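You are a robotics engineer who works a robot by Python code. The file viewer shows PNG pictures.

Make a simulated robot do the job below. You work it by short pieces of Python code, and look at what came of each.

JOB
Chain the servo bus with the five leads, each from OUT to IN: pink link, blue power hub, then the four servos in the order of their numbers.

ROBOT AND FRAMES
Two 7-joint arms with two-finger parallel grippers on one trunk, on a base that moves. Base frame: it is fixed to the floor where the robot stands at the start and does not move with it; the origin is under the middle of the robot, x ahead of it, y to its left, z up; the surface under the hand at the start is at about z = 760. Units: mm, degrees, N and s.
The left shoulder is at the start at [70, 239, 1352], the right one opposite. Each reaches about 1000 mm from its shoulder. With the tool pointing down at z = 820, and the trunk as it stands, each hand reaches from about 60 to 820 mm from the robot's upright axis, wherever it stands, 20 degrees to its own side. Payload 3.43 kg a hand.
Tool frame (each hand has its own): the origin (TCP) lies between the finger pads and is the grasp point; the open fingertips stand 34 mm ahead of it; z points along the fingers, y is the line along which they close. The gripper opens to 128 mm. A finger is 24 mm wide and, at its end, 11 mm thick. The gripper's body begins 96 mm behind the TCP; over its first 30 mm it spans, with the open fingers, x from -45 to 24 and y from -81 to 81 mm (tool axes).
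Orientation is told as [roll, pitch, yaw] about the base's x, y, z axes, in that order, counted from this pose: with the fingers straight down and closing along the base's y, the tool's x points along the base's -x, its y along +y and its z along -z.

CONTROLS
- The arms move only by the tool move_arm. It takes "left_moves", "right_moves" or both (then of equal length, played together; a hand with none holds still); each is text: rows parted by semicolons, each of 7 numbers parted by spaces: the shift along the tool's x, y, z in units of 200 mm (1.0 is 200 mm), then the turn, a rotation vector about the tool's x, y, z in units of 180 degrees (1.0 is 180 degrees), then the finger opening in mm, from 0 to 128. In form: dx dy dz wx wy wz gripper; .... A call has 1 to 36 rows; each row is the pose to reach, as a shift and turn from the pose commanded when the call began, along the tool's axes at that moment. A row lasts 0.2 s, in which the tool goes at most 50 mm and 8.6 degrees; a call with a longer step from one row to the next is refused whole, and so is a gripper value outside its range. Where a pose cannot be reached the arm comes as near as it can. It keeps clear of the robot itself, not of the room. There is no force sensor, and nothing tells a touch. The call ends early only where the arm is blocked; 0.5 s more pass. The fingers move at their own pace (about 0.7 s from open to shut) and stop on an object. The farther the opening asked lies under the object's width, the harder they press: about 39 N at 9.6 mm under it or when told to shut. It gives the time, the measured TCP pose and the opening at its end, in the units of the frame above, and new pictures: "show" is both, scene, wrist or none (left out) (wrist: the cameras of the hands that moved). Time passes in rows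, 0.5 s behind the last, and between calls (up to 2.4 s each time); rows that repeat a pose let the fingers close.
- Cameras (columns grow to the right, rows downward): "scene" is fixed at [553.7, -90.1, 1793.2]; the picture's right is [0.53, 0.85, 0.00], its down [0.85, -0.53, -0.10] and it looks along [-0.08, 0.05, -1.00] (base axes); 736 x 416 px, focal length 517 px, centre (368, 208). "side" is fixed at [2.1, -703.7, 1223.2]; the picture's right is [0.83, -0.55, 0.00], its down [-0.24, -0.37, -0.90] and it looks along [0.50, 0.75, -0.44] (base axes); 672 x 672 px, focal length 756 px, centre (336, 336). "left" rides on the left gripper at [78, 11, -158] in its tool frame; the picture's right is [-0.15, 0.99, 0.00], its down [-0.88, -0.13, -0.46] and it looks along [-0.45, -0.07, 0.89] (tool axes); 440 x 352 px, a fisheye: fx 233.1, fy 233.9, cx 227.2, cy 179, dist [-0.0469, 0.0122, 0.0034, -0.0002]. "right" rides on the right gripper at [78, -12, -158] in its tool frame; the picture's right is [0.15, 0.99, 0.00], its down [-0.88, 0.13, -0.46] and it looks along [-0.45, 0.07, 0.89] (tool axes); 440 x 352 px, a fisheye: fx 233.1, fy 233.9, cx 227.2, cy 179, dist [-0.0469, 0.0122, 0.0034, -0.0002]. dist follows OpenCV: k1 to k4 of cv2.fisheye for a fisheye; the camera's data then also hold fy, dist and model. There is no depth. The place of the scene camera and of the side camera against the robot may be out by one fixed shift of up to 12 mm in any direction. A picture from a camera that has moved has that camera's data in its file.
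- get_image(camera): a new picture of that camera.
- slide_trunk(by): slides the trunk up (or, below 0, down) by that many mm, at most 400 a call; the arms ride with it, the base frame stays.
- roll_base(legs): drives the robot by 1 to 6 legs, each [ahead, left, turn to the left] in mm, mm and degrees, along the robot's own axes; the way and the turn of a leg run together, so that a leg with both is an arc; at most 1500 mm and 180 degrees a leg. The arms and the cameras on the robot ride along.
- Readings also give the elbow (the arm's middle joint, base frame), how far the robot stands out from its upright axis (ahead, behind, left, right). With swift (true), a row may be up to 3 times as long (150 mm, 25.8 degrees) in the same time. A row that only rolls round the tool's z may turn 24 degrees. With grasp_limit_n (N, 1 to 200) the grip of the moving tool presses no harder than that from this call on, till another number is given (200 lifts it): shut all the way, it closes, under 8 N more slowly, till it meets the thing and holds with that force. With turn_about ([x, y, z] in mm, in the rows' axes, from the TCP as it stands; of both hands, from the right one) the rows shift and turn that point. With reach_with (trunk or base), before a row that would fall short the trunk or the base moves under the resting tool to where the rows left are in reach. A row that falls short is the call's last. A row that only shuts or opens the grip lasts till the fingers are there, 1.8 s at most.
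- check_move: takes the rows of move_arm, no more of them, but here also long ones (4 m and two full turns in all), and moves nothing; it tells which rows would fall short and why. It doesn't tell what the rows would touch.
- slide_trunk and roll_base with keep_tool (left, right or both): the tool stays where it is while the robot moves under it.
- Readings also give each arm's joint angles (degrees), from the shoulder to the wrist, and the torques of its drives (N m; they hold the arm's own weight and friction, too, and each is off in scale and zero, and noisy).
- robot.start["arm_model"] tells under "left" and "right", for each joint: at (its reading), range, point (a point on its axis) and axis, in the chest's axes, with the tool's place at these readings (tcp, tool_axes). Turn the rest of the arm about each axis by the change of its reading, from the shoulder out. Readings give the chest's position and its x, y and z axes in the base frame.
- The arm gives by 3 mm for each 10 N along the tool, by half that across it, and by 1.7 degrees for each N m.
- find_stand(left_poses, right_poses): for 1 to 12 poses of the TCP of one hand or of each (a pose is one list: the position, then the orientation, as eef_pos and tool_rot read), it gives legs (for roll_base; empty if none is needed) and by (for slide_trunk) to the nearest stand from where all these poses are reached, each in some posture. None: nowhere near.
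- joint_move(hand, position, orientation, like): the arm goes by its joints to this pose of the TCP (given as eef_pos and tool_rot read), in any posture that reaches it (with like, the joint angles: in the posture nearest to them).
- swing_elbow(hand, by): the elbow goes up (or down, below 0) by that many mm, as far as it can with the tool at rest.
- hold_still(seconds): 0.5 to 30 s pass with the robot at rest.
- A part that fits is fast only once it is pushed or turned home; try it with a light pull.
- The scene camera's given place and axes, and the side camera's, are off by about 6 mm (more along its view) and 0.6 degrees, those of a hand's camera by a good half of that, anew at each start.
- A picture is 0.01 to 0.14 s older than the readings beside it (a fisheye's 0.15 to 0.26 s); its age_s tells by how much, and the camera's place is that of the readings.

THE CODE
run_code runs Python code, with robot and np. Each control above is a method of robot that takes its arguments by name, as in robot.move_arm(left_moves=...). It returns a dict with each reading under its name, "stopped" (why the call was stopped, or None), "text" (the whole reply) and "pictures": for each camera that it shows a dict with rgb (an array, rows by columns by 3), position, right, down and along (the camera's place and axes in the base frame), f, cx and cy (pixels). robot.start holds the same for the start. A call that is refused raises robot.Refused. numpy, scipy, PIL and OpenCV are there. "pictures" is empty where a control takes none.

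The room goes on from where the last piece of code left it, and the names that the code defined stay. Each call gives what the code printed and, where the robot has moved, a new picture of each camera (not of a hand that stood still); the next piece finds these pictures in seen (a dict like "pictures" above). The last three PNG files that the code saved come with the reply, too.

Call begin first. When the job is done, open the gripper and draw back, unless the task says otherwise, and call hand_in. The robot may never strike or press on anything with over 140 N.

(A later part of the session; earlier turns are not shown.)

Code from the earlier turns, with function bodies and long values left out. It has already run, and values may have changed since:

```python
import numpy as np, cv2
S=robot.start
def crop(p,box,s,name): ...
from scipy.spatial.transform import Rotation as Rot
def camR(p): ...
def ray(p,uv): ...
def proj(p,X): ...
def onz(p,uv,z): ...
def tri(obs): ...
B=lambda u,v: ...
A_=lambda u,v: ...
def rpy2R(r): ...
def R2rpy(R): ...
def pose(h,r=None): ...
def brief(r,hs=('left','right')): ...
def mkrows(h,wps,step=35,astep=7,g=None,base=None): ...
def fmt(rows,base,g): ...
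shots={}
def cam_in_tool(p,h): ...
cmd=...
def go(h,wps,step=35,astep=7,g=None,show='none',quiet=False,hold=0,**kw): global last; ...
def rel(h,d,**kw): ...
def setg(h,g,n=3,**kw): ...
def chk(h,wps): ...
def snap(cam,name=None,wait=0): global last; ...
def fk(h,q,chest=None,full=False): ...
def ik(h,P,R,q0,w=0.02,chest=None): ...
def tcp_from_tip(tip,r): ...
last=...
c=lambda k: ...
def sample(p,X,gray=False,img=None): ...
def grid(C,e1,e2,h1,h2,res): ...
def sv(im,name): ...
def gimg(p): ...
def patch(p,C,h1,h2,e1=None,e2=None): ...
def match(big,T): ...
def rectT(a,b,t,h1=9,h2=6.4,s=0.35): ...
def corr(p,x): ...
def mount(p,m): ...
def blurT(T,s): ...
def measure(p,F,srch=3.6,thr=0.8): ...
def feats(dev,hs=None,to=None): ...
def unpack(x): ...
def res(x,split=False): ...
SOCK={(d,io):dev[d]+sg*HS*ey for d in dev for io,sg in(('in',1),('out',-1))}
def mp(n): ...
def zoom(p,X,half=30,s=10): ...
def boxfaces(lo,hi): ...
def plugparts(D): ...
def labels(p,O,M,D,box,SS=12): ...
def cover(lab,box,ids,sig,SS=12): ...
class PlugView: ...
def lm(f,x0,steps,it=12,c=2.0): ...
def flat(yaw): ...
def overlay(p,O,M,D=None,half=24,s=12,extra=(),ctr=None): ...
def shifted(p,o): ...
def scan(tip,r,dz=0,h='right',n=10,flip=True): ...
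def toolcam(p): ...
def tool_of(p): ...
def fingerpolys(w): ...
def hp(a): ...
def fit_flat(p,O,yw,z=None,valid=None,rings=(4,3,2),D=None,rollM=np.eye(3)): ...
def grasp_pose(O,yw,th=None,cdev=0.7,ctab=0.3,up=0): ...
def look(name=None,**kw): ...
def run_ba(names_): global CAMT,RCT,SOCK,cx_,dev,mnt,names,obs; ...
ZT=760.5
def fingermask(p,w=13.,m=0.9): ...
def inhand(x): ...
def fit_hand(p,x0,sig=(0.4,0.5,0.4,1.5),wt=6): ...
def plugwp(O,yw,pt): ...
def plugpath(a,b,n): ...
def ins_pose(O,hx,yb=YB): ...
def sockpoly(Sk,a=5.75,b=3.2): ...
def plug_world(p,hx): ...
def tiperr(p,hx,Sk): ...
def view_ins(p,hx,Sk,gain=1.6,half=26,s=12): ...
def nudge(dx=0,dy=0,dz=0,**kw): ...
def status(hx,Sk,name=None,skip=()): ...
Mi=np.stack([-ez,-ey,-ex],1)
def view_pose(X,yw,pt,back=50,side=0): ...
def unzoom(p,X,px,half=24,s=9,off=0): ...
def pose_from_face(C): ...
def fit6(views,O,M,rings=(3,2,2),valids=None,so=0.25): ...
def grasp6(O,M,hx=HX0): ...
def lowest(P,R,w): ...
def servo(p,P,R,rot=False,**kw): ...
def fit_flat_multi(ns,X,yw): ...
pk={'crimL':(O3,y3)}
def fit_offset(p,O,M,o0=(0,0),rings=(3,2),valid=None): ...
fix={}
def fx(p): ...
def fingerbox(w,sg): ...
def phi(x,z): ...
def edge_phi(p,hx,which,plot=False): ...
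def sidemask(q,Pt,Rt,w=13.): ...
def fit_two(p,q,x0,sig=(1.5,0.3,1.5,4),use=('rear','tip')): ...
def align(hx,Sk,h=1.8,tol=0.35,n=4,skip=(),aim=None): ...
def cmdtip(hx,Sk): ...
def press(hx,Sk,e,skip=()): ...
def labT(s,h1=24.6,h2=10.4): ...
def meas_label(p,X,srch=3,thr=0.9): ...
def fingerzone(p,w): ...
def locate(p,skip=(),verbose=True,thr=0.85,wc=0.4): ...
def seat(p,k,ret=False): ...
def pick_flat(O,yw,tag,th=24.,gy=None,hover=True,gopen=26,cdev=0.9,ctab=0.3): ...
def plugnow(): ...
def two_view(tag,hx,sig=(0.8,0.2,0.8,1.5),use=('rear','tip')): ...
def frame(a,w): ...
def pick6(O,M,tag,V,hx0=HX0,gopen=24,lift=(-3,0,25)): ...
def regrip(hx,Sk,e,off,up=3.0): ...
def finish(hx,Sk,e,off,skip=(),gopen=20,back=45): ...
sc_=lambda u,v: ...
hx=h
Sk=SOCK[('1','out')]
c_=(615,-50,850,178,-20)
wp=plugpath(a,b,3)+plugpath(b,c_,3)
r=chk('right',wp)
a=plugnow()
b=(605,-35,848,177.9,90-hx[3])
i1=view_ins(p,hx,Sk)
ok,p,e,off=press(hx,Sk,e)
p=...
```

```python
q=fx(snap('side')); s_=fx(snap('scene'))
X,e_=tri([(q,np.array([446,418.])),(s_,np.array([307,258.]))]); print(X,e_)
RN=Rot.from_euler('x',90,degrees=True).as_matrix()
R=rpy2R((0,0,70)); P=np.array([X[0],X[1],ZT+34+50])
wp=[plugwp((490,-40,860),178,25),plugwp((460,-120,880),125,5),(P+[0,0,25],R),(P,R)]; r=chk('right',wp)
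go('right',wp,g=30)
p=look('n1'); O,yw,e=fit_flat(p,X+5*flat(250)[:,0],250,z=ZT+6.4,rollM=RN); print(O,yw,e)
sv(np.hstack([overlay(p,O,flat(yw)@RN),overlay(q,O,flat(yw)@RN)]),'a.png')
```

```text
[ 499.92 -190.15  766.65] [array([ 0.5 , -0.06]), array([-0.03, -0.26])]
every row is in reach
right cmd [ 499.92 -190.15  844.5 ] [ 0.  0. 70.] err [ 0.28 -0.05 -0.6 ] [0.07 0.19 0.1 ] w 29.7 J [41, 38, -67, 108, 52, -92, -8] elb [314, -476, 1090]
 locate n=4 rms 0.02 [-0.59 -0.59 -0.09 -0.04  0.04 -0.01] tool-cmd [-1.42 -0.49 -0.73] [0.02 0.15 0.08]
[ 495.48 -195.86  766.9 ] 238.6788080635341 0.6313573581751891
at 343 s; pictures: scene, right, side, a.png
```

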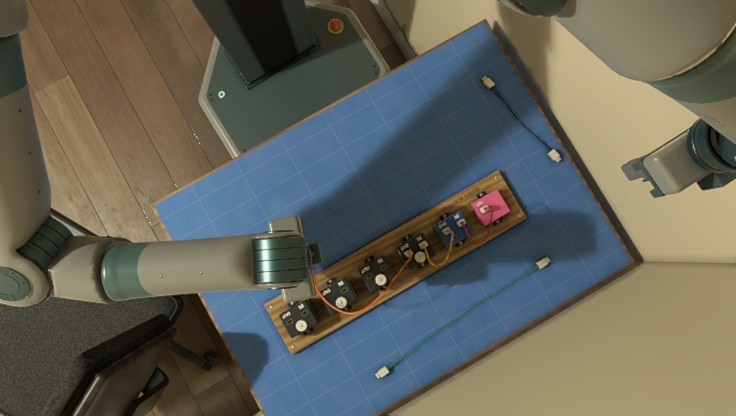

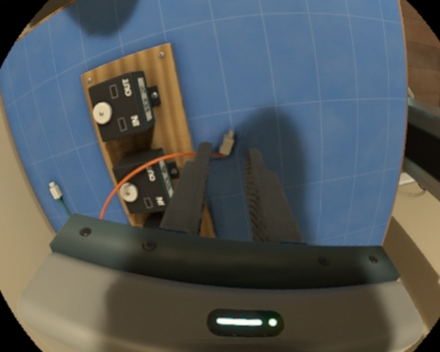

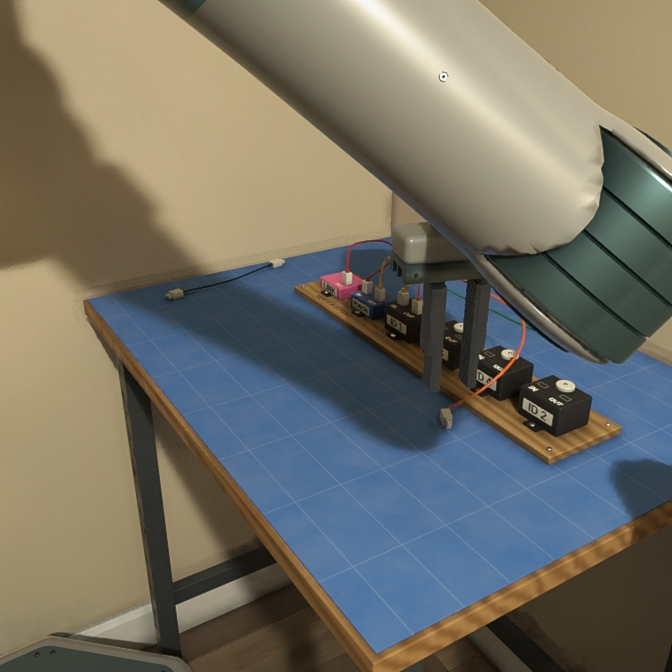

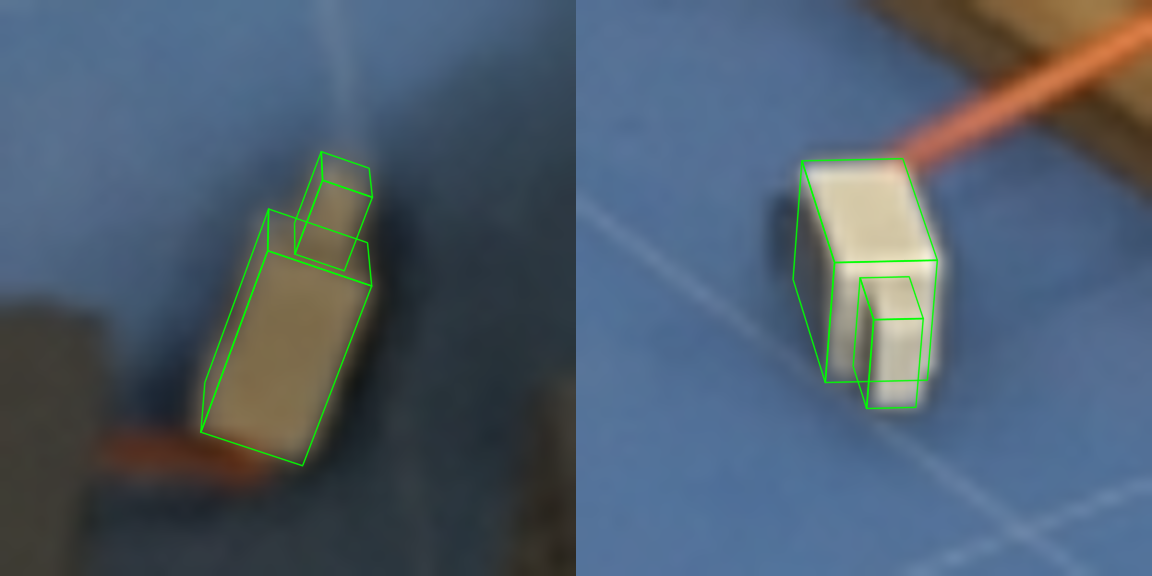

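```python
a_=flat(yw)[:,0]; R=rpy2R((0,0,yw-180)); P=O-3*a_; P[2]=ZT+34+2
servo(p,P+[0,0,20],R,g=24,step=12); rel('right',(0,0,-20),step=6)
setg('right',14,2,quiet=True); setg('right',0,3)
P1=cmd['right'][0]; P2=np.array([475,-215,P1[2]]); R2=rpy2R((0,0,5))
go('right',[(P1+[0,0,5],R),(P2+[0,0,5],R2),(P2,R2)],step=8,astep=6)
setg('right',34,3)
p=look('n2'); i1=zoom(p,P2-[0,0,30],30,10)
w_=flat(5)[:,1]
go('right',[(P2+11*w_+[0,0,-0.5],None),(P2+26*w_+[0,0,11],None)],step=2)
rel('right',(0,0,30),step=10)
p=look('n3'); q=fx(snap('side'))
sv(np.hstack([i1,zoom(p,P2-[0,0,30],30,10),zoom(q,P2-[0,0,30],30,10)]),'a.png')
```

```text
right cmd [ 498.46 -192.8   817.23] [ 0.    0.   58.68] err [-0.06 -0.6   0.47] [ 0.27  0.07 -0.18] w 23.7 J [38, 37, -65, 106, 49, -90, 1] elb [302, -472, 1074]
right cmd [ 498.46 -192.8   797.23] [ 0.    0.   58.68] err [-0.06 -2.1   0.37] [ 0.19  0.12 -0.18] w 23.7 J [37, 36, -66, 103, 48, -88, 0] elb [300, -469, 1068]
right cmd [ 498.46 -192.8   797.23] [ 0.    0.   58.68] err [-0.26 -2.3   0.07] [-0.09  0.05  0.02] w 8.8 J [37, 36, -66, 104, 47, -88, 0] elb [300, -466, 1067]
right cmd [ 475.   -215.    797.23] [0. 0. 5.] err [0.4  0.   0.47] [ 0.11 -0.09  0.2 ] w 8.8 J [26, 36, -53, 107, 42, -94, 48] elb [250, -468, 1036]
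right cmd [ 475.   -215.    797.23] [0. 0. 5.] err [ 0.4  -0.2   0.37] [0.1  0.01 0.2 ] w 33.9 J [26, 36, -53, 107, 42, -94, 48] elb [247, -470, 1036]
 locate n=0 rms 0.00 [0. 0. 0. 0. 0. 0.] tool-cmd [-0.03 -0.25  0.09] [0.09 0.03 0.09]
right cmd [ 472.73 -189.1   808.23] [0. 0. 5.] err [ 0.37  0.5  -0.43] [ 0.21 -0.08  0.2 ] w 33.9 J [27, 33, -54, 108, 41, -97, 50] elb [256, -453, 1030]
right cmd [ 472.73 -189.1   838.23] [0. 0. 5.] err [-1.53 -0.9   1.17] [ 0.11 -0.09  0.2 ] w 33.9 J [29, 34, -52, 112, 44, -100, 52] elb [266, -454, 1038]
 locate n=0 rms 0.00 [0. 0. 0. 0. 0. 0.] tool-cmd [-0.52 -0.53  0.43] [0.09 0.01 0.07]
at 357 s; pictures: scene, right, side, a.png
```

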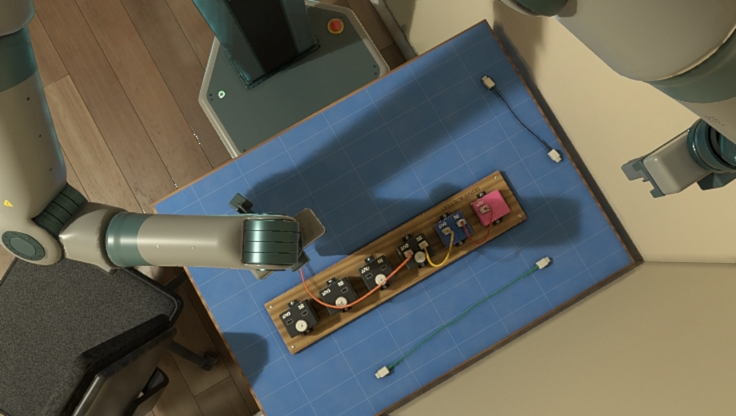

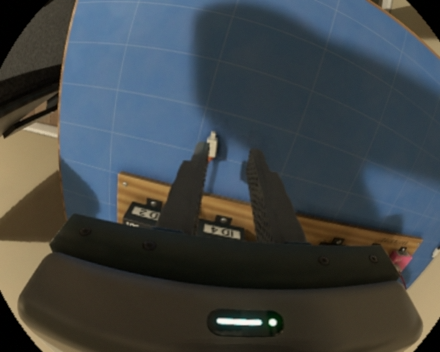

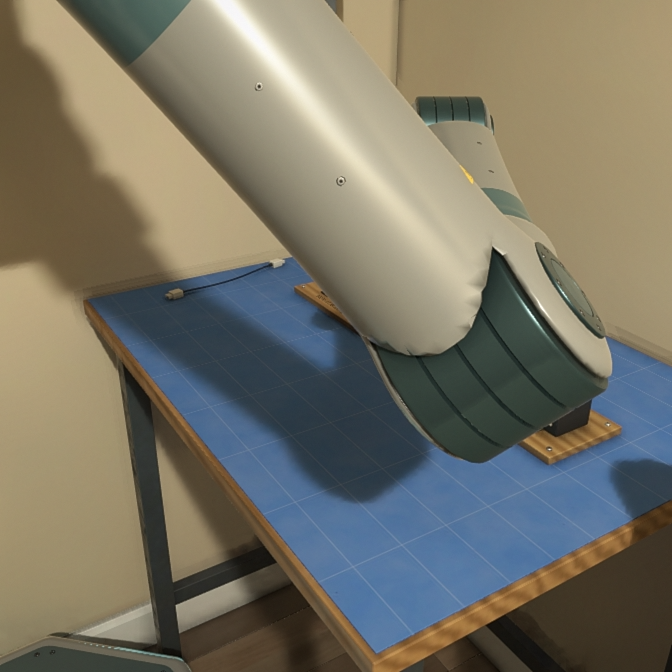

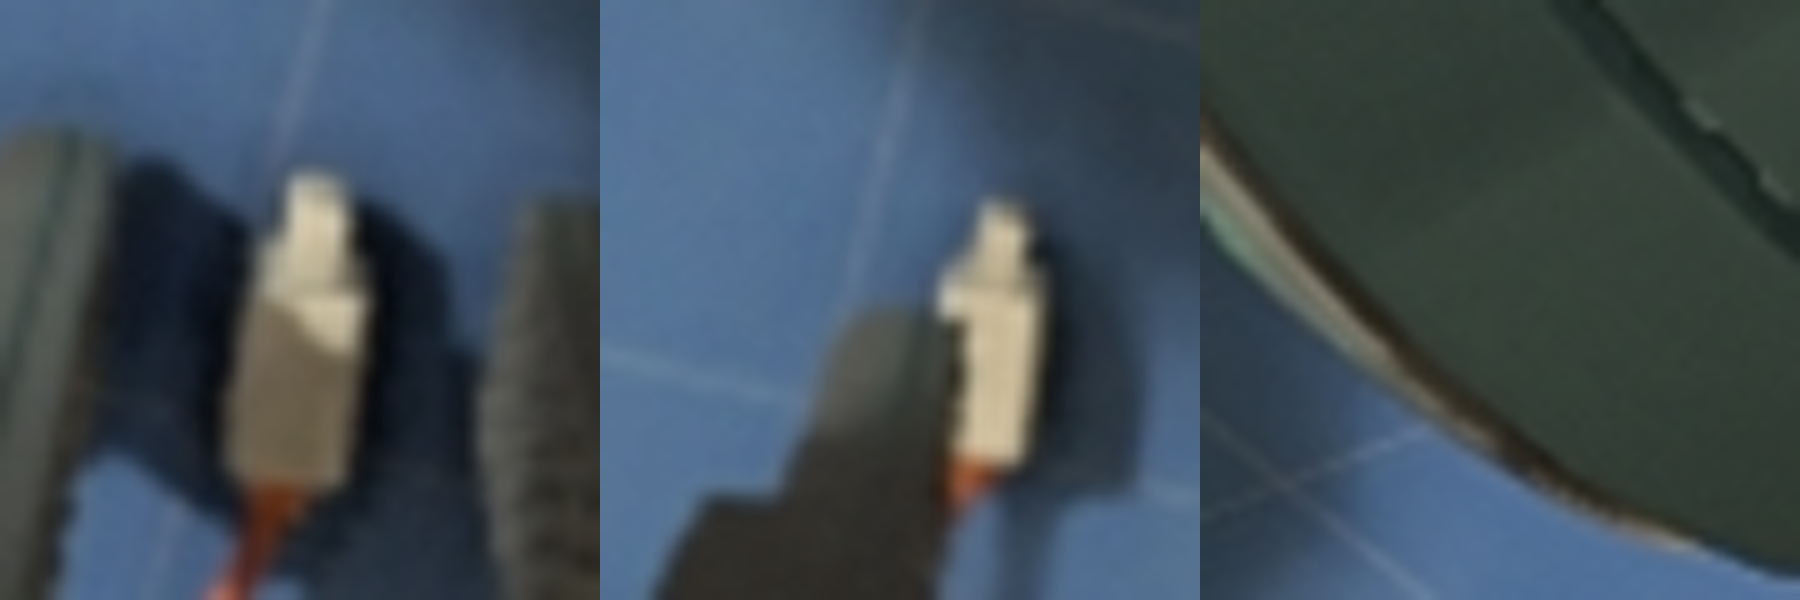

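```python
rel('right',-19*w_,step=10,quiet=True)
p=look('n4'); O,yw,e=fit_flat(p,np.r_[(P2+7.5*w_)[:2],0]+3*flat(185)[:,0],185,z=ZT+6.4,rollM=RN); print(O,yw,e)
i1=overlay(p,O,flat(yw)@RN,half=30,s=10)
a_=flat(yw)[:,0]; w_=flat(yw-180)[:,1]; R2=rpy2R((0,0,yw-180)); C=O-6*a_; C[2]=ZT+34
servo(p,C+9*w_+[0,0,8],R2,step=8,g=40)
Pc=cmd['right'][0]
go('right',[(Pc+6*w_,None),(Pc+10*w_+[0,0,3],None),(Pc+28*w_+[0,0,3.5],None)],step=1.5)
go('right',[(Pc+24*w_+[0,0,8],None),(Pc+6*w_+[0,0,35],None)],step=8)
p=look('n5')
sv(np.hstack([i1,zoom(p,O,30,10)]),'a.png')
```

```text
locate n=0 rms 0.00 [0. 0. 0. 0. 0. 0.] tool-cmd [-0.33 -0.35 -0.29] [0.08 0.04 0.1 ]
[ 469.91 -205.92  766.9 ] 183.54683887783514 1.4265519571566794
right cmd [ 475.67 -196.21  802.79] [0.   0.   3.55] err [-0.57 -0.89  0.81] [ 0.01 -0.1   0.15] w 40.2 J [27, 34, -53, 108, 41, -96, 50] elb [254, -454, 1029]
right cmd [ 473.94 -168.26  806.29] [0.   0.   3.55] err [ 1.96 -0.24 -1.59] [ 0.01 -0.1   0.15] w 40.2 J [27, 30, -54, 108, 40, -98, 52] elb [260, -435, 1021]
right cmd [ 475.3  -190.22  837.79] [0.   0.   3.55] err [ 0.5  -1.78 -0.19] [ 0.01 -0.2   0.15] w 40.2 J [29, 34, -53, 112, 44, -100, 53] elb [265, -456, 1038]
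 locate n=0 rms 0.00 [0. 0. 0. 0. 0. 0.] tool-cmd [-0.31 -0.77 -0.39] [ 0.01 -0.05  0.09]
at 367 s; pictures: scene, right, side, a.png
```

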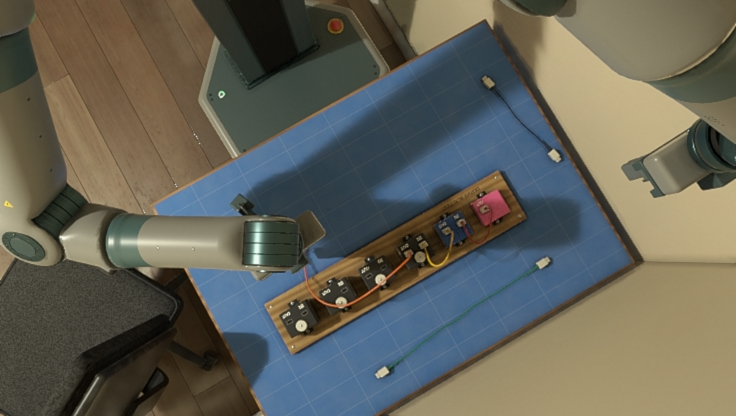

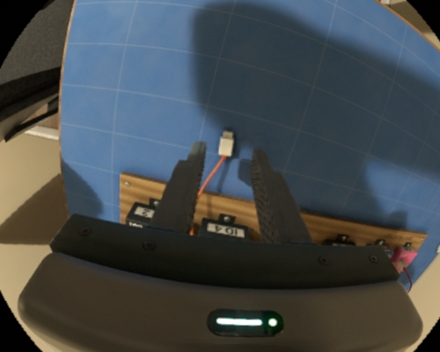

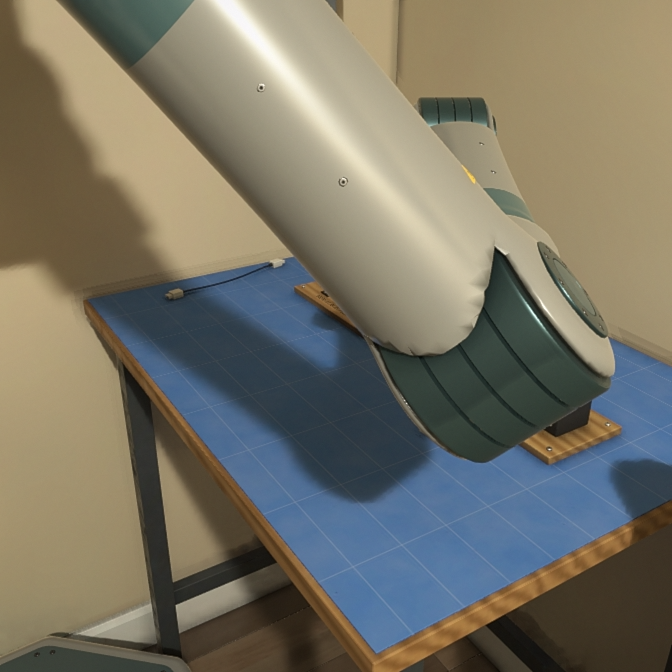

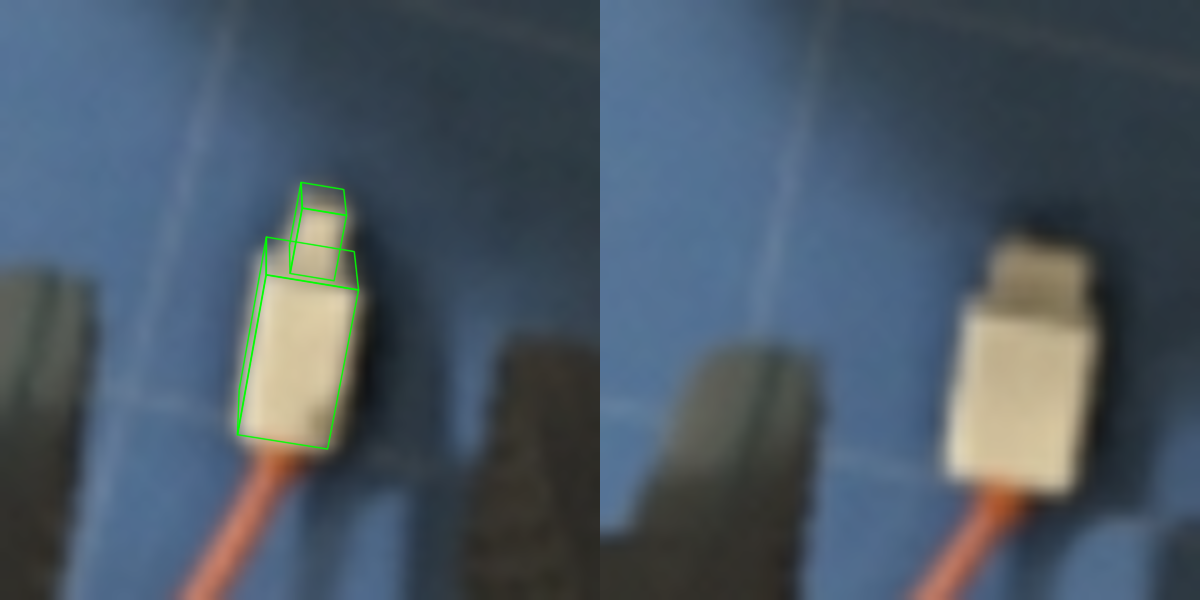

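```python
O,yw,e=fit_flat(p,O+17*w_,182); print(O,yw,e)
P,R=grasp_pose(O,yw,up=70)
wp=[(cmd['right'][0]+[-10,0,45],None),((455,-190,890),(0,0,90)),((460,-190,885),(0,-5,150)),(P,R)]; r=chk('right',wp+[grasp_pose(O,yw)])
if 'every row' in r['text']:
    go('right',wp,g=32,astep=8)
    hx=pick_flat(O,yw,'r2')
```

```text
[ 468.8  -193.06  765.4 ] 182.59393031781656 0.953007322560821
every row is in reach
right cmd [ 494.26 -191.91  866.74] [   0.    -24.   -177.41] err [-1.46 -0.89 -0.74] [-0.02  0.4   0.01] w 31.7 J [59, 34, -84, 92, 84, -93, -125] elb [390, -452, 1164]
right cmd [ 494.26 -191.91  831.74] [   0.    -24.   -177.41] err [-0.26 -1.49  0.86] [-0.1   0.2  -0.15] w 31.7 J [56, 33, -85, 88, 81, -91, -128] elb [388, -444, 1146]
 locate n=12 rms 0.06 [-0.45 -0.15 -0.12 -0.04  0.08 -0.07] tool-cmd [-1.17 -1.35 -0.37] [-0.08  0.19 -0.19]
plug [ 469.23 -192.86  765.4 ] 183.65025114589193 1.1195053921726723
right cmd [ 496.04 -189.87  801.11] [   0.    -24.   -176.35] err [ 0.06 -0.63 -0.41] [-0.19  0.09  0.03] w 25.8 J [55, 31, -86, 84, 79, -89, -131] elb [385, -428, 1131]
 locate n=9 rms 0.07 [-1.45  0.24 -0.52 -0.16  0.09  0.05] tool-cmd [-2.27  0.09 -0.51] [-0.18  0.15  0.16]
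plug [ 467.4  -192.67  765.4 ] 183.93811799024277 3.217819062272976
right cmd [ 495.3  -190.99  797.26] [   0.    -24.   -176.06] err [ 0.6  -0.31 -0.16] [-0.01  0.2  -0.04] w 21.8 J [54, 30, -86, 83, 79, -88, -131] elb [384, -428, 1129]
 locate n=9 rms 0.09 [-0.31  1.23 -0.7  -0.1   0.07 -0.09] tool-cmd [-1.15  0.9  -0.84] [-0.15  0.18 -0.13]
plug [ 467.33 -192.75  765.4 ] 184.0183946606538 2.9129520790975265 target-tool [-1.19 -0.86  0.33]
right cmd [ 494.11 -191.85  797.59] [   0.    -24.   -175.98] err [-1.21 -0.25  0.01] [-0.03  0.4  -0.22] w 11.8 J [54, 31, -86, 83, 79, -88, -131] elb [384, -431, 1129]
 locate n=9 rms 0.09 [-0.34  0.47 -1.23 -0.05  0.07 -0.11] tool-cmd [-1.29  0.26 -1.43] [-0.06  0.26 -0.21]
hand prior [-10.62  -0.05  38.52  24.27]
 locate n=12 rms 0.06 [-0.5   0.45 -0.73 -0.02  0.09 -0.09] tool-cmd [-1.13  0.56 -0.93] [-0.02  0.3  -0.21]
fit_two [-10.75  -0.05  38.62  25.23   0.     0.  ] edges {'rear': array([-19.66, -19.55,  14.36]), 'tip': array([-25.38, -25.41,  95.59])} [ 1.74 -1.85 -0.22  0.    0.26  1.38  0.    0.  ]
at 381 s; pictures: scene, right, side, a.png
```

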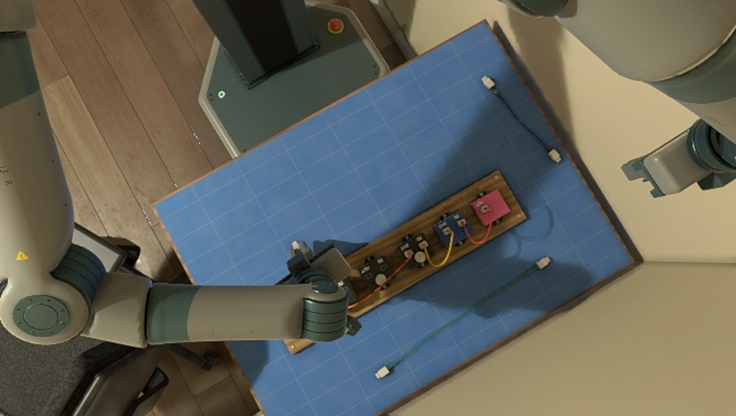

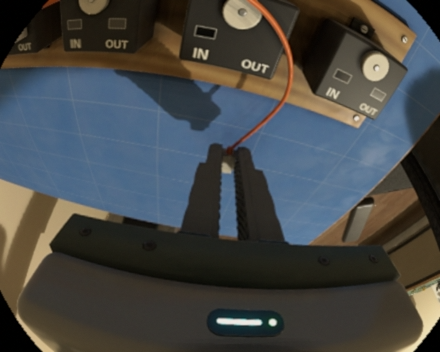

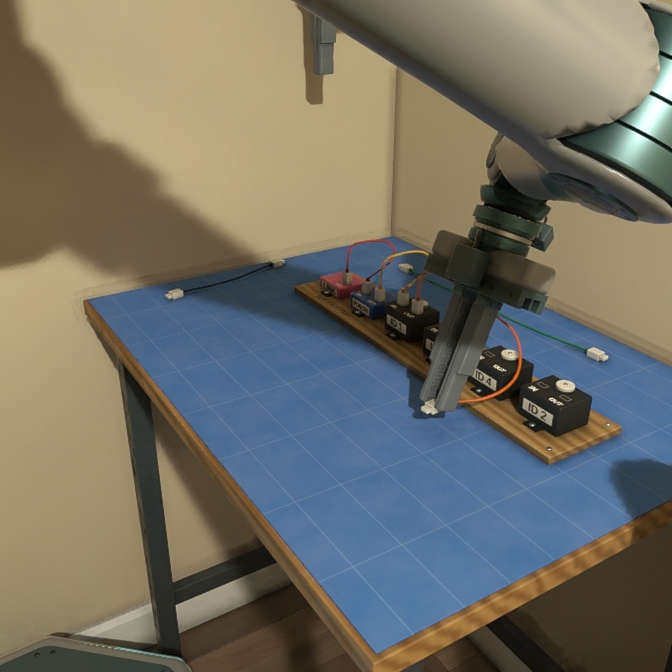

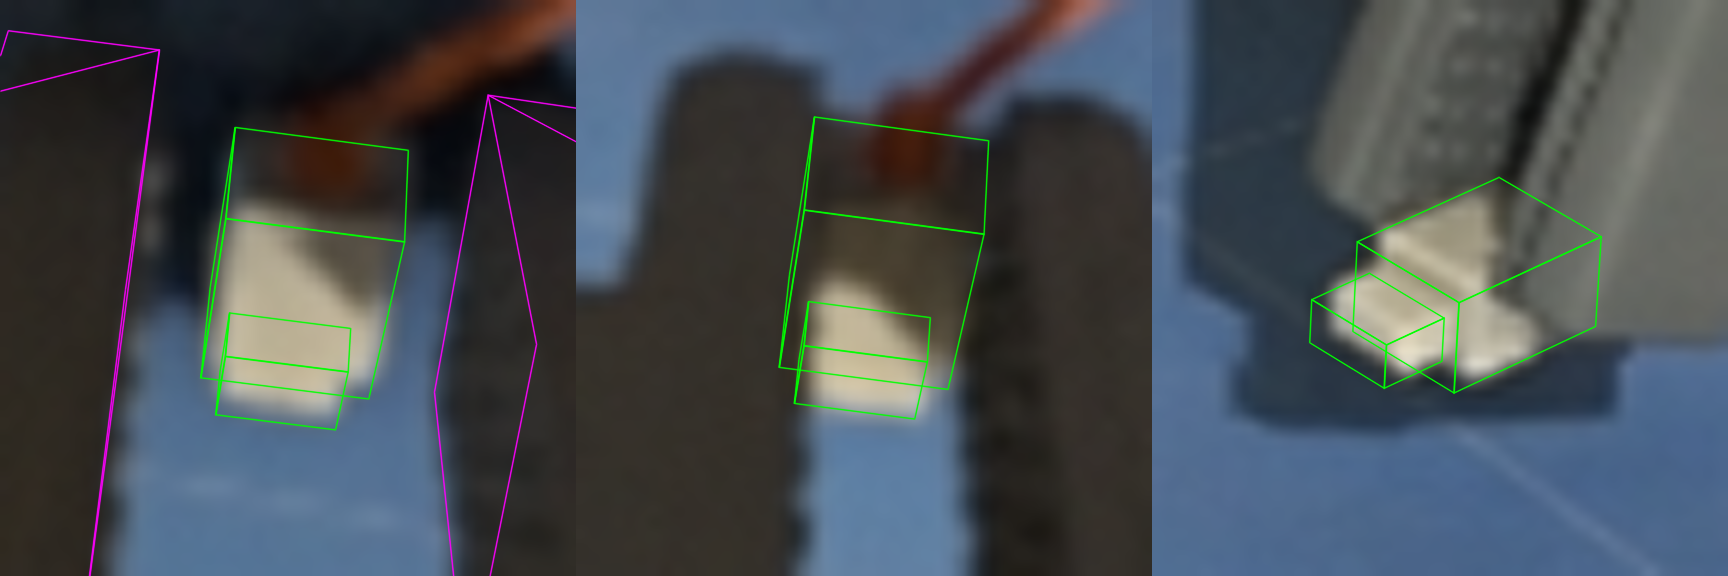

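```python
go('right',plugpath(plugnow(),(480,-205,810,178,10),3),step=12,astep=6)
h=two_view('r2f',hx,sig=(1.5,0.2,1.5,2))
h2=fit_two(shots['r2eL'],fx(shots['r2s']),hx,sig=(1.5,0.2,1.5,2))
```

```text
right cmd [ 483.88 -205.19  849.9 ] [  0.  10. 178.] err [-1.48 -0.71  0.9 ] [0.3  0.09 0.05] w 11.8 J [51, 45, -86, 118, 44, -80, -102] elb [327, -517, 1148]
 locate n=11 rms 0.03 [-0.87  0.2  -0.07  0.04  0.05 -0.  ] tool-cmd [-1.32 -0.05 -0.39] [0.17 0.12 0.04]
fit_two [-9.27  0.1  37.11 26.2   0.28  0.01] edges {'rear': array([-19.41, -19.34,  64.  ]), 'tip': array([-25.27, -25.21,  72.99])} [ 0.84 -0.07  0.99  0.75 -1.01  0.48  1.4   0.03]
fit_two [-9.74  0.26 36.99 23.61  0.49  0.14] edges {'rear': array([-19.66, -19.38,  16.25]), 'tip': array([-25.38, -25.4 ,  96.32])} [ 5.5  -1.34  0.68  1.54 -1.09 -0.81  2.43  0.72]
at 383 s; pictures: scene, right, side, a.png
```

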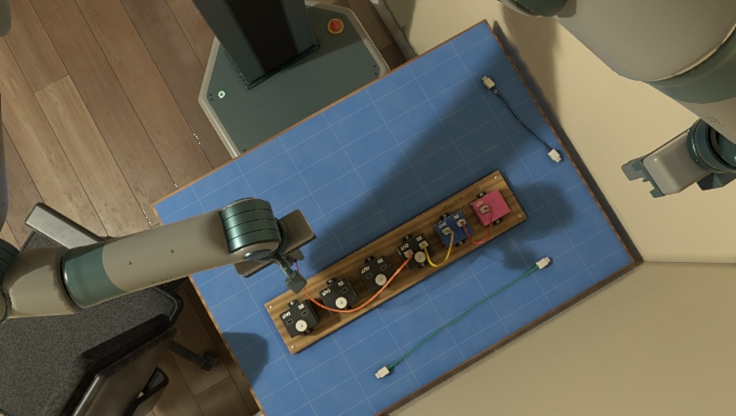

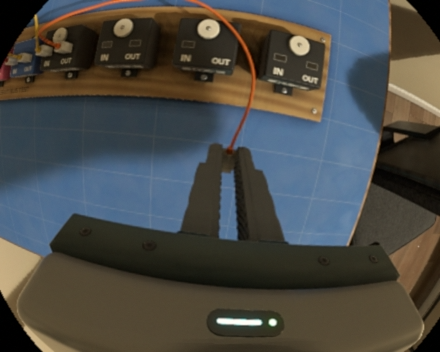

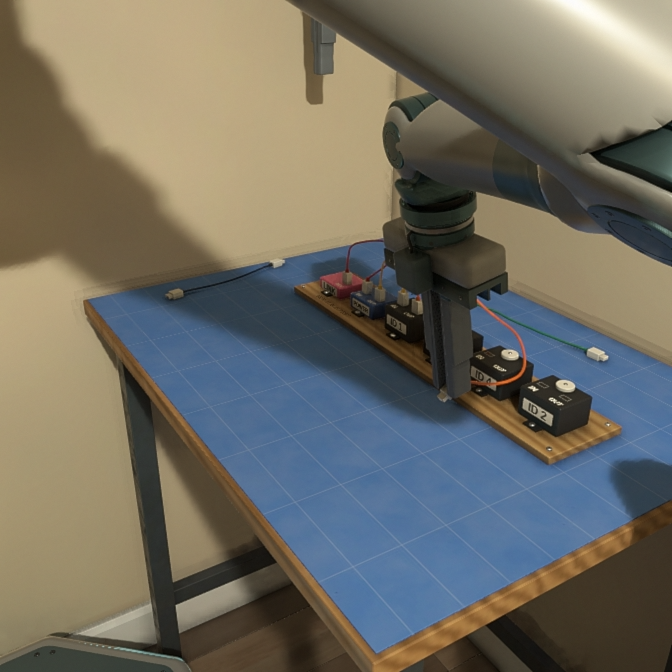

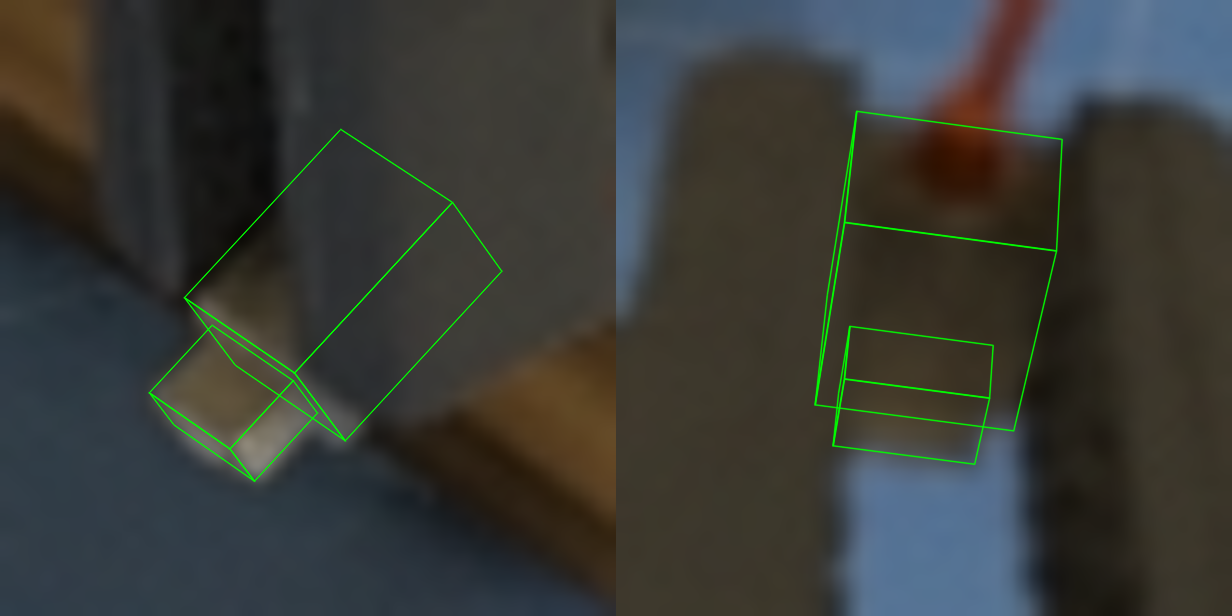

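```python
hx=np.array([-9.55,0,37.25,25.3]); Sk=SOCK[('2','in')]; AIM=np.array([0.75,0.4])
a=plugnow(); b=(560,-240,850,178,10); c_=(625,-250,850,178,25); d_=(592,-245,842,177.9,90-hx[3])
wp=plugpath(a,b,3)+plugpath(b,c_,2)+plugpath(c_,d_,4)+[ins_pose(Sk+[0,0,7+14],hx)]; r=chk('right',wp)
go('right',wp,step=15,astep=6)
p,e=status(hx,Sk); i1=view_ins(p,hx,Sk)
p,e=align(hx,Sk)
sv(np.hstack([i1,view_ins(p,hx,Sk),overlay(fx(snap('side')),*plug_world(p,hx),half=26,extra=[sockpoly(Sk)])]),'a.png')
```

```text
every row is in reach
right cmd [ 557.02 -242.35  852.4 ] [  0.   64.7 177.9] err [-0.52  0.25 -0.4 ] [0.09 0.2  0.18] w 11.8 J [31, 47, -86, 114, -33, -70, -79] elb [236, -528, 1083]
tip [ 0.21  0.26 13.58] cmdtip [ 0.  0. 14.] n 5 drot [0.1  0.23 0.08] tq [14.02, 8.39, 7.26, 4.88, -1.05, -0.29, 0.14] w 11.8
tip [ 0.26  0.19 13.73] cmdtip [ 0.  0. 14.] n 5 drot [0.11 0.23 0.07] tq [13.92, 8.43, 7.09, 4.79, -1.04, -0.3, 0.15] w 11.8
tip [-0.15  0.46  2.01] cmdtip [0.49 0.21 2.07] n 5 drot [0.12 0.23 0.09] tq [13.76, 8.48, 6.97, 4.95, -1.03, -0.35, 0.14] w 11.8
tip [0.   0.26 2.14] cmdtip [1.21 0.16 1.86] n 5 drot [0.12 0.22 0.09] tq [13.22, 7.89, 7.05, 4.38, -1.14, -0.23, 0.22] w 11.8
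tip [ 1.32 -0.07  1.63] cmdtip [1.81 0.27 1.52] n 5 drot [0.1  0.21 0.02] tq [13.02, 8.36, 7.02, 4.86, -1.04, -0.33, 0.08] w 11.8
at 393 s; pictures: scene, right, side, a.png
```

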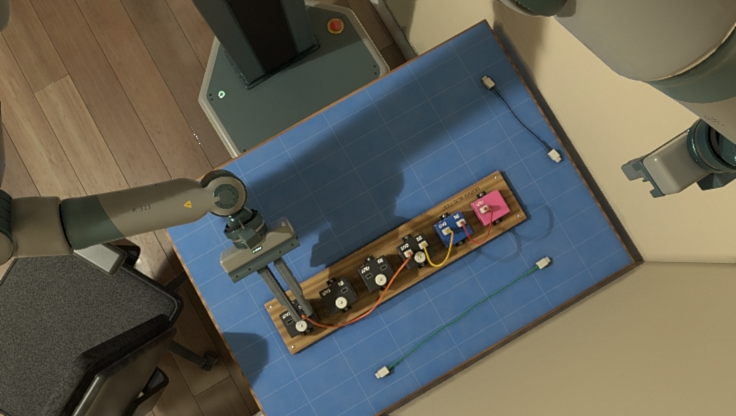

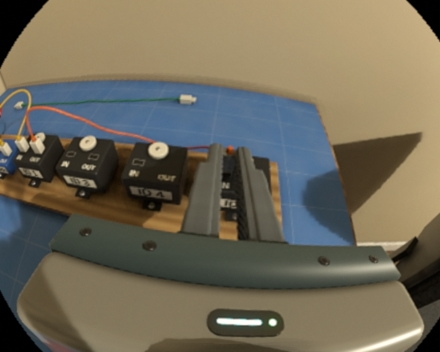

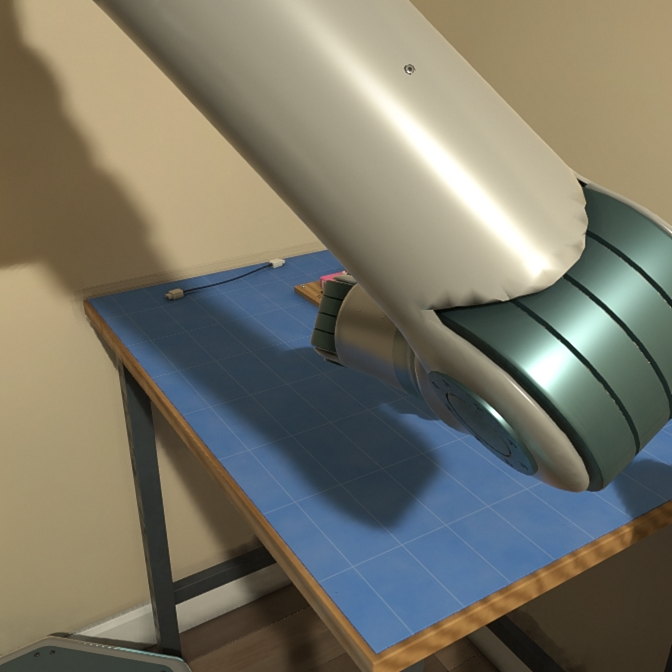

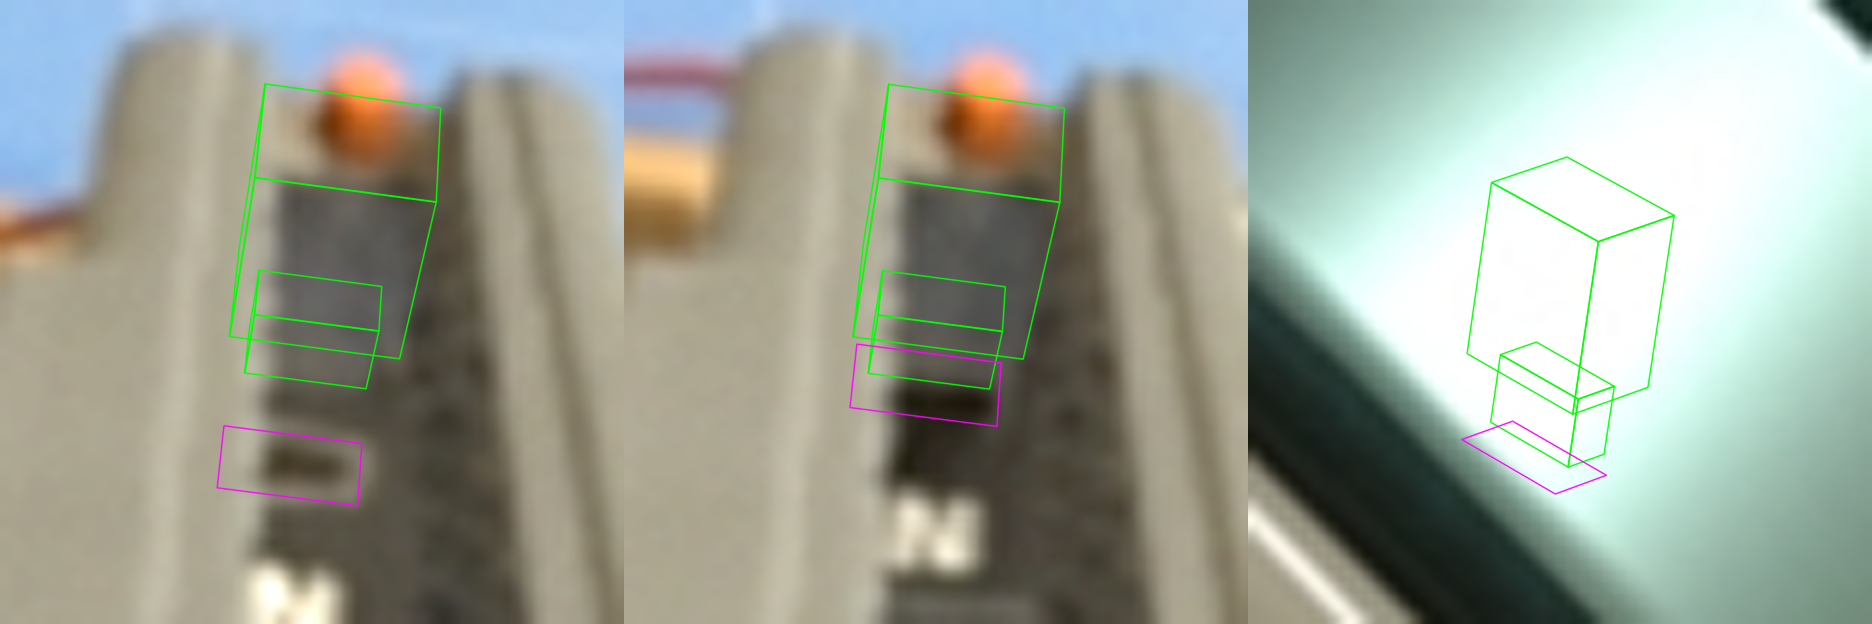

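```python
nudge(dx=-0.45,dy=0.3); p,e=status(hx,Sk)
ok,p,e,off=press(hx,Sk,e)
if e[2]<-4.5:
    hx,p,e=regrip(hx,Sk,e,off,up=2.5)
    ok,p,e,off=press(hx,Sk,e)
    if ok:
        p=finish(hx,Sk,e,off); print(seat(p,('2','in')))
        sv(np.hstack([overlay(p,Sk,Mi,half=26),zoom(p,Sk+[0,0,5],26,12)]),'a.png')
else: sv(view_ins(p,hx,Sk),'a.png')
```

```text
tip [ 0.94 -0.28  1.89] cmdtip [1.36 0.57 1.52] n 5 drot [ 0.02  0.22 -0.05] tq [13.65, 7.55, 7.08, 4.09, -0.9, -0.2, 0.11] w 11.8
tip [ 0.37  1.1  -0.04] cmdtip [ 1.36  0.57 -0.08] n 5 drot [0.08 0.11 0.04] tq [12.78, 7.56, 6.8, 4.51, -0.79, -0.2, 0.18] w 11.8
tip [ 0.35  0.83 -0.82] cmdtip [ 1.36  0.57 -1.68] n 5 drot [0.19 0.04 0.06] tq [12.93, 8.87, 6.46, 3.1, -0.45, -0.39, 0.11] w 11.8
tip [ 0.15  0.26 -1.68] cmdtip [ 1.36  0.57 -3.28] n 5 drot [ 0.1  -0.13  0.01] tq [12.33, 8.36, 6.01, 2.86, -0.06, -0.24, 0.14] w 11.8
tip [ 0.31  0.26 -2.4 ] cmdtip [ 1.36  0.57 -4.88] n 5 drot [ 0.18 -0.11  0.07] tq [11.32, 8.22, 5.54, 2.44, 0.18, -0.3, 0.13] w 11.8
tip [ 0.25  0.19 -3.16] cmdtip [ 1.36  0.57 -6.48] n 5 drot [ 0.14 -0.33  0.06] tq [10.62, 8.55, 5.19, 1.95, 0.59, -0.2, 0.11] w 11.8
tip [-0.   -0.18 -5.78] cmdtip [ 1.36  0.57 -8.08] n 5 drot [ 0.14 -0.21 -0.01] tq [11.28, 8.04, 5.58, 2.11, 0.23, -0.31, 0.13] w 11.8
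tip [ 0.26 -0.03 -6.55] cmdtip [ 1.36  0.57 -9.68] n 5 drot [ 0.11 -0.27 -0.  ] tq [11.28, 7.21, 5.7, 1.84, 0.29, -0.06, 0.19] w 11.8
tip [ 0.28 -0.04 -6.73] cmdtip [  1.36   0.57 -11.28] n 5 drot [ 0.12 -0.4  -0.01] tq [10.23, 7.62, 5.13, 1.56, 0.74, 0.17, 0.1] w 11.8
tip [ 0.1  -0.14 -6.54] cmdtip [  1.36   0.57 -12.88] n 6 drot [-0.04 -0.66 -0.15] tq [8.8, 6.07, 3.88, 1.12, 1.48, 0.78, 0.2] w 11.8
tip [ 0.32 -0.06 -6.76] cmdtip [  1.36   0.57 -14.48] n 6 drot [ 0.03 -0.83 -0.08] tq [7.74, 7.02, 3.1, 0.44, 1.79, 0.7, 0.16] w 11.8
depth -6.762400616049035 load 7.344074420674588
tip [ 0.2  -0.03 -6.75] cmdtip [ 1.36  0.57 -7.64] n 5 drot [0.13 0.01 0.03] tq [13.11, 8.24, 6.6, 3.13, -0.39, -0.26, 0.11] w 11.9
new in-hand [-11.72   0.    37.46  25.3 ]
tip [ 0.19  0.45 -6.74] cmdtip [ 0.12  0.57 -6.69] n 5 drot [0.29 0.09 0.  ] tq [13.02, 8.18, 6.72, 4.65, -0.9, -0.4, 0.09] w 11.9
tip [ 0.3   0.44 -6.77] cmdtip [ 0.12  0.57 -8.29] n 5 drot [ 0.33 -0.1   0.05] tq [11.58, 8.15, 6.29, 3.66, -0.4, -0.28, 0.16] w 11.9
tip [ 0.14  0.37 -6.59] cmdtip [ 0.12  0.57 -9.89] n 5 drot [ 0.29 -0.41 -0.03] tq [10.31, 7.97, 4.39, 2.71, 0.54, -0.08, 0.13] w 11.9
tip [ 0.19  0.38 -6.74] cmdtip [  0.12   0.57 -11.49] n 5 drot [ 0.25 -0.51 -0.06] tq [10.63, 7.94, 4.63, 2.26, 0.67, 0.08, 0.17] w 11.9
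tip [ 0.24  0.42 -6.91] cmdtip [  0.12   0.57 -13.09] n 5 drot [ 0.26 -0.64 -0.05] tq [9.38, 7.24, 3.67, 2.09, 1.09, 0.23, 0.16] w 11.9
depth -6.909792695560782 load 6.227042811364868
tip [ 0.1   0.36 -6.67] cmdtip [ 0.12  0.57 -5.16] n 5 drot [0.32 0.39 0.03] tq [17.21, 9.05, 9.1, 5.61, -2.15, -0.84, 0.04] w 11.9
pull moved it by 0.24
tip [ 0.43  0.41 -7.16] cmdtip [  0.12   0.57 -14.36] n 5 drot [ 0.25 -0.94 -0.04] tq [8.13, 7.69, 2.97, 0.93, 1.65, 0.47, 0.12] w 11.9
right cmd [ 517.24 -240.31  856.02] [  0.   64.7 177.9] err [ 0.46  0.61 -1.52] [0.35 0.19 0.12] w 19.9 J [28, 48, -87, 118, -36, -74, -79] elb [216, -538, 1080]
 locate n=5 rms 0.07 [-0.17 -0.26 -0.16  0.06  0.02 -0.08] tool-cmd [ 0.29 -0.26 -0.65] [ 0.28  0.11 -0.05]
[ 0.03 -0.12]
at 422 s; pictures: scene, right, side, a.png
```

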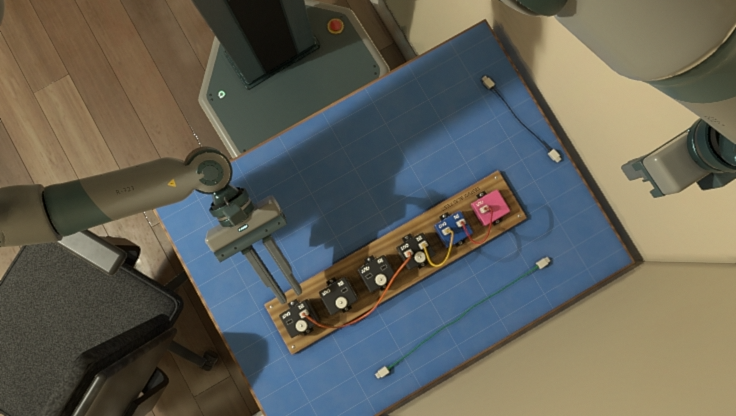

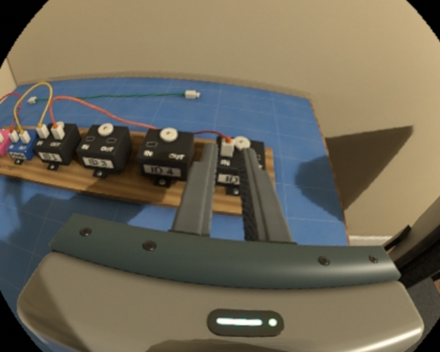

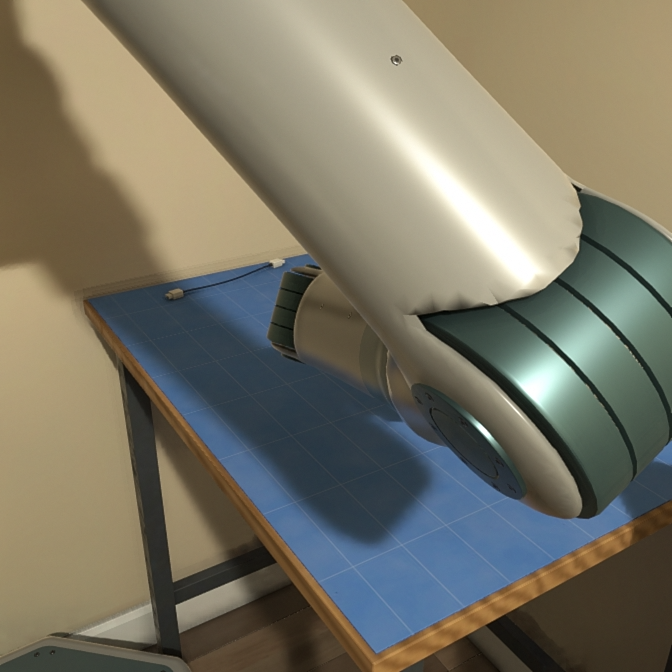

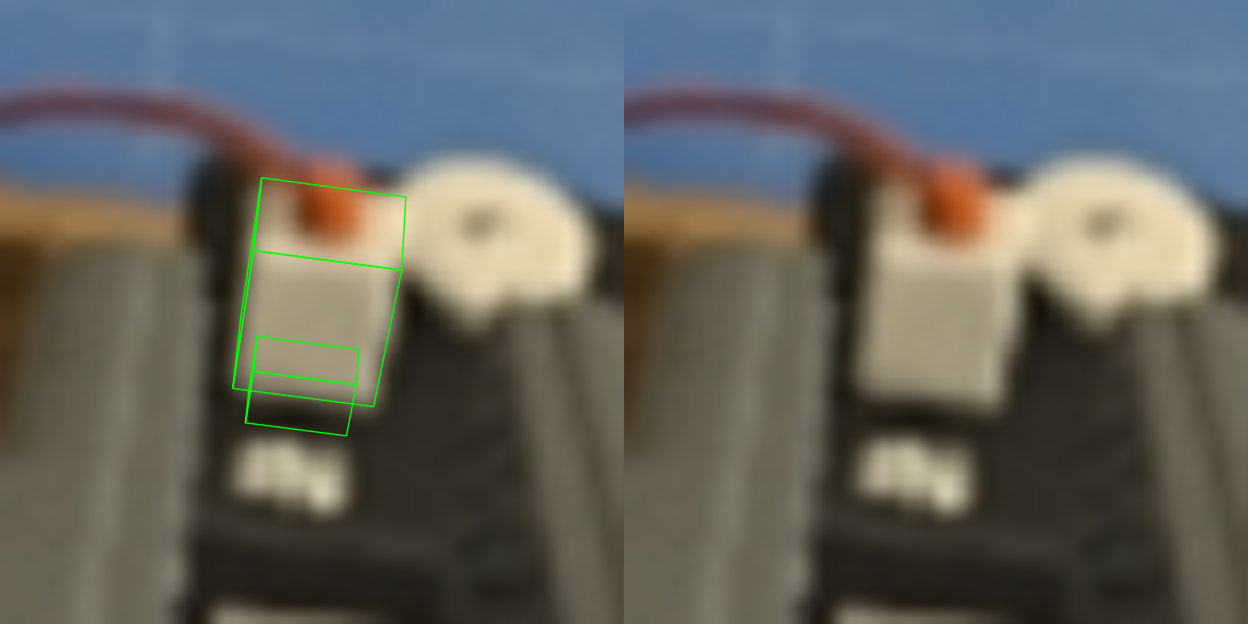

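```python
O,yw=pk['grnR']
for dz in(0,-80,-140,-200):
    for gy in(-88.5,-75,-45):
        print(dz,gy,scan(np.r_[O[:2],768]-11*flat(gy)[:,0],(0,-24,gy),dz))
    print(dz,'vertical 91',scan(np.r_[O[:2],763],(0,-10,91),dz))
```

```text
0 -88.5 none
0 -75 m 22 [62, -1, -83, 26, 46, -76, 112] elb [448, -198, 1151]
0 -45 m 36 [62, 13, -92, 56, 46, -71, 101] elb [444, -307, 1150]
0 vertical 91 m 19 [63, 9, -79, 21, 85, -66, -82] elb [456, -274, 1164]
-80 -88.5 m 24 [71, 1, -96, 31, 65, -84, 126] elb [475, -211, 1129]
-80 -75 m 30 [72, 7, -100, 47, 63, -82, 123] elb [477, -260, 1136]
-80 -45 m 40 [76, 17, -107, 68, 59, -71, 109] elb [474, -333, 1158]
-80 vertical 91 m 42 [69, 19, -84, 44, 86, -71, -68] elb [459, -348, 1124]
-140 -88.5 m 25 [76, 5, -96, 43, 67, -90, 130] elb [486, -246, 1104]
-140 -75 m 28 [77, 10, -99, 55, 65, -87, 125] elb [486, -284, 1111]
-140 -45 m 39 [80, 19, -106, 74, 62, -76, 109] elb [478, -349, 1134]
-140 vertical 91 m 40 [73, 23, -84, 52, 87, -75, -63] elb [462, -373, 1095]
-200 -88.5 m 20 [81, 8, -95, 50, 69, -95, 132] elb [493, -266, 1079]
-200 -75 m 23 [82, 12, -98, 61, 68, -92, 126] elb [491, -299, 1087]
-200 -45 m 34 [85, 21, -104, 78, 65, -81, 109] elb [480, -362, 1108]
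-200 vertical 91 m 35 [77, 25, -83, 57, 88, -80, -60] elb [464, -389, 1066]
at 422 s; pictures: none, as the robot has not moved
```

```python
sdf=corr(S['pictures']['side'],fix['side']); scf=corr(S['pictures']['scene'],fix['scene'])
def az(p,uv): d=ray(p,np.array(uv,float)); return p['position'][:2],d[:2]/np.linalg.norm(d[:2])
for u1,u2 in[((393.5,150),(700,262.5)),((391.5,230),(730,263))]:
    (p1,d1),(p2,d2)=az(sdf,u1),az(scf,u2); t=np.linalg.solve(np.stack([d1,-d2],1),p2-p1); print('wall corner',p1+t[0]*d1)
print('table corner',onz(scf,(636,262),ZT),'far edge',onz(scf,(400,404),ZT),'left edge',onz(scf,(511,62),ZT),onz(scf,(486,20),ZT),'near right',onz(scf,(152,205),ZT),onz(scf,(262,413),ZT))
# skirting seen right of the table, from two hand views
for n,uv in[('r0',(40,128)),('hi0',(60,131))]: print(n,[onz(mp(n),uv,z) for z in(0,80)])
print(last['stands out'])
```

```text
wall corner [873.15 393.69]
wall corner [863.77 378.95]
table corner [849.59 355.45 760.5 ] far edge [ 833.16 -184.3   760.5 ] left edge [379.44 370.73 760.5 ] [277.46 376.28 760.5 ] near right [ 246.73 -398.69  760.5 ] [ 707.36 -418.03  760.5 ]
r0 [array([  816.64, -1272.42,     0.  ]), array([  790.01, -1189.24,    80.  ])]
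hi0 [array([  810.77, -1163.85,     0.  ]), array([  783.17, -1094.35,    80.  ])]
[713.0, 299.0, 353.0, 609.0]
at 422 s; pictures: none, as the robot has not moved
```

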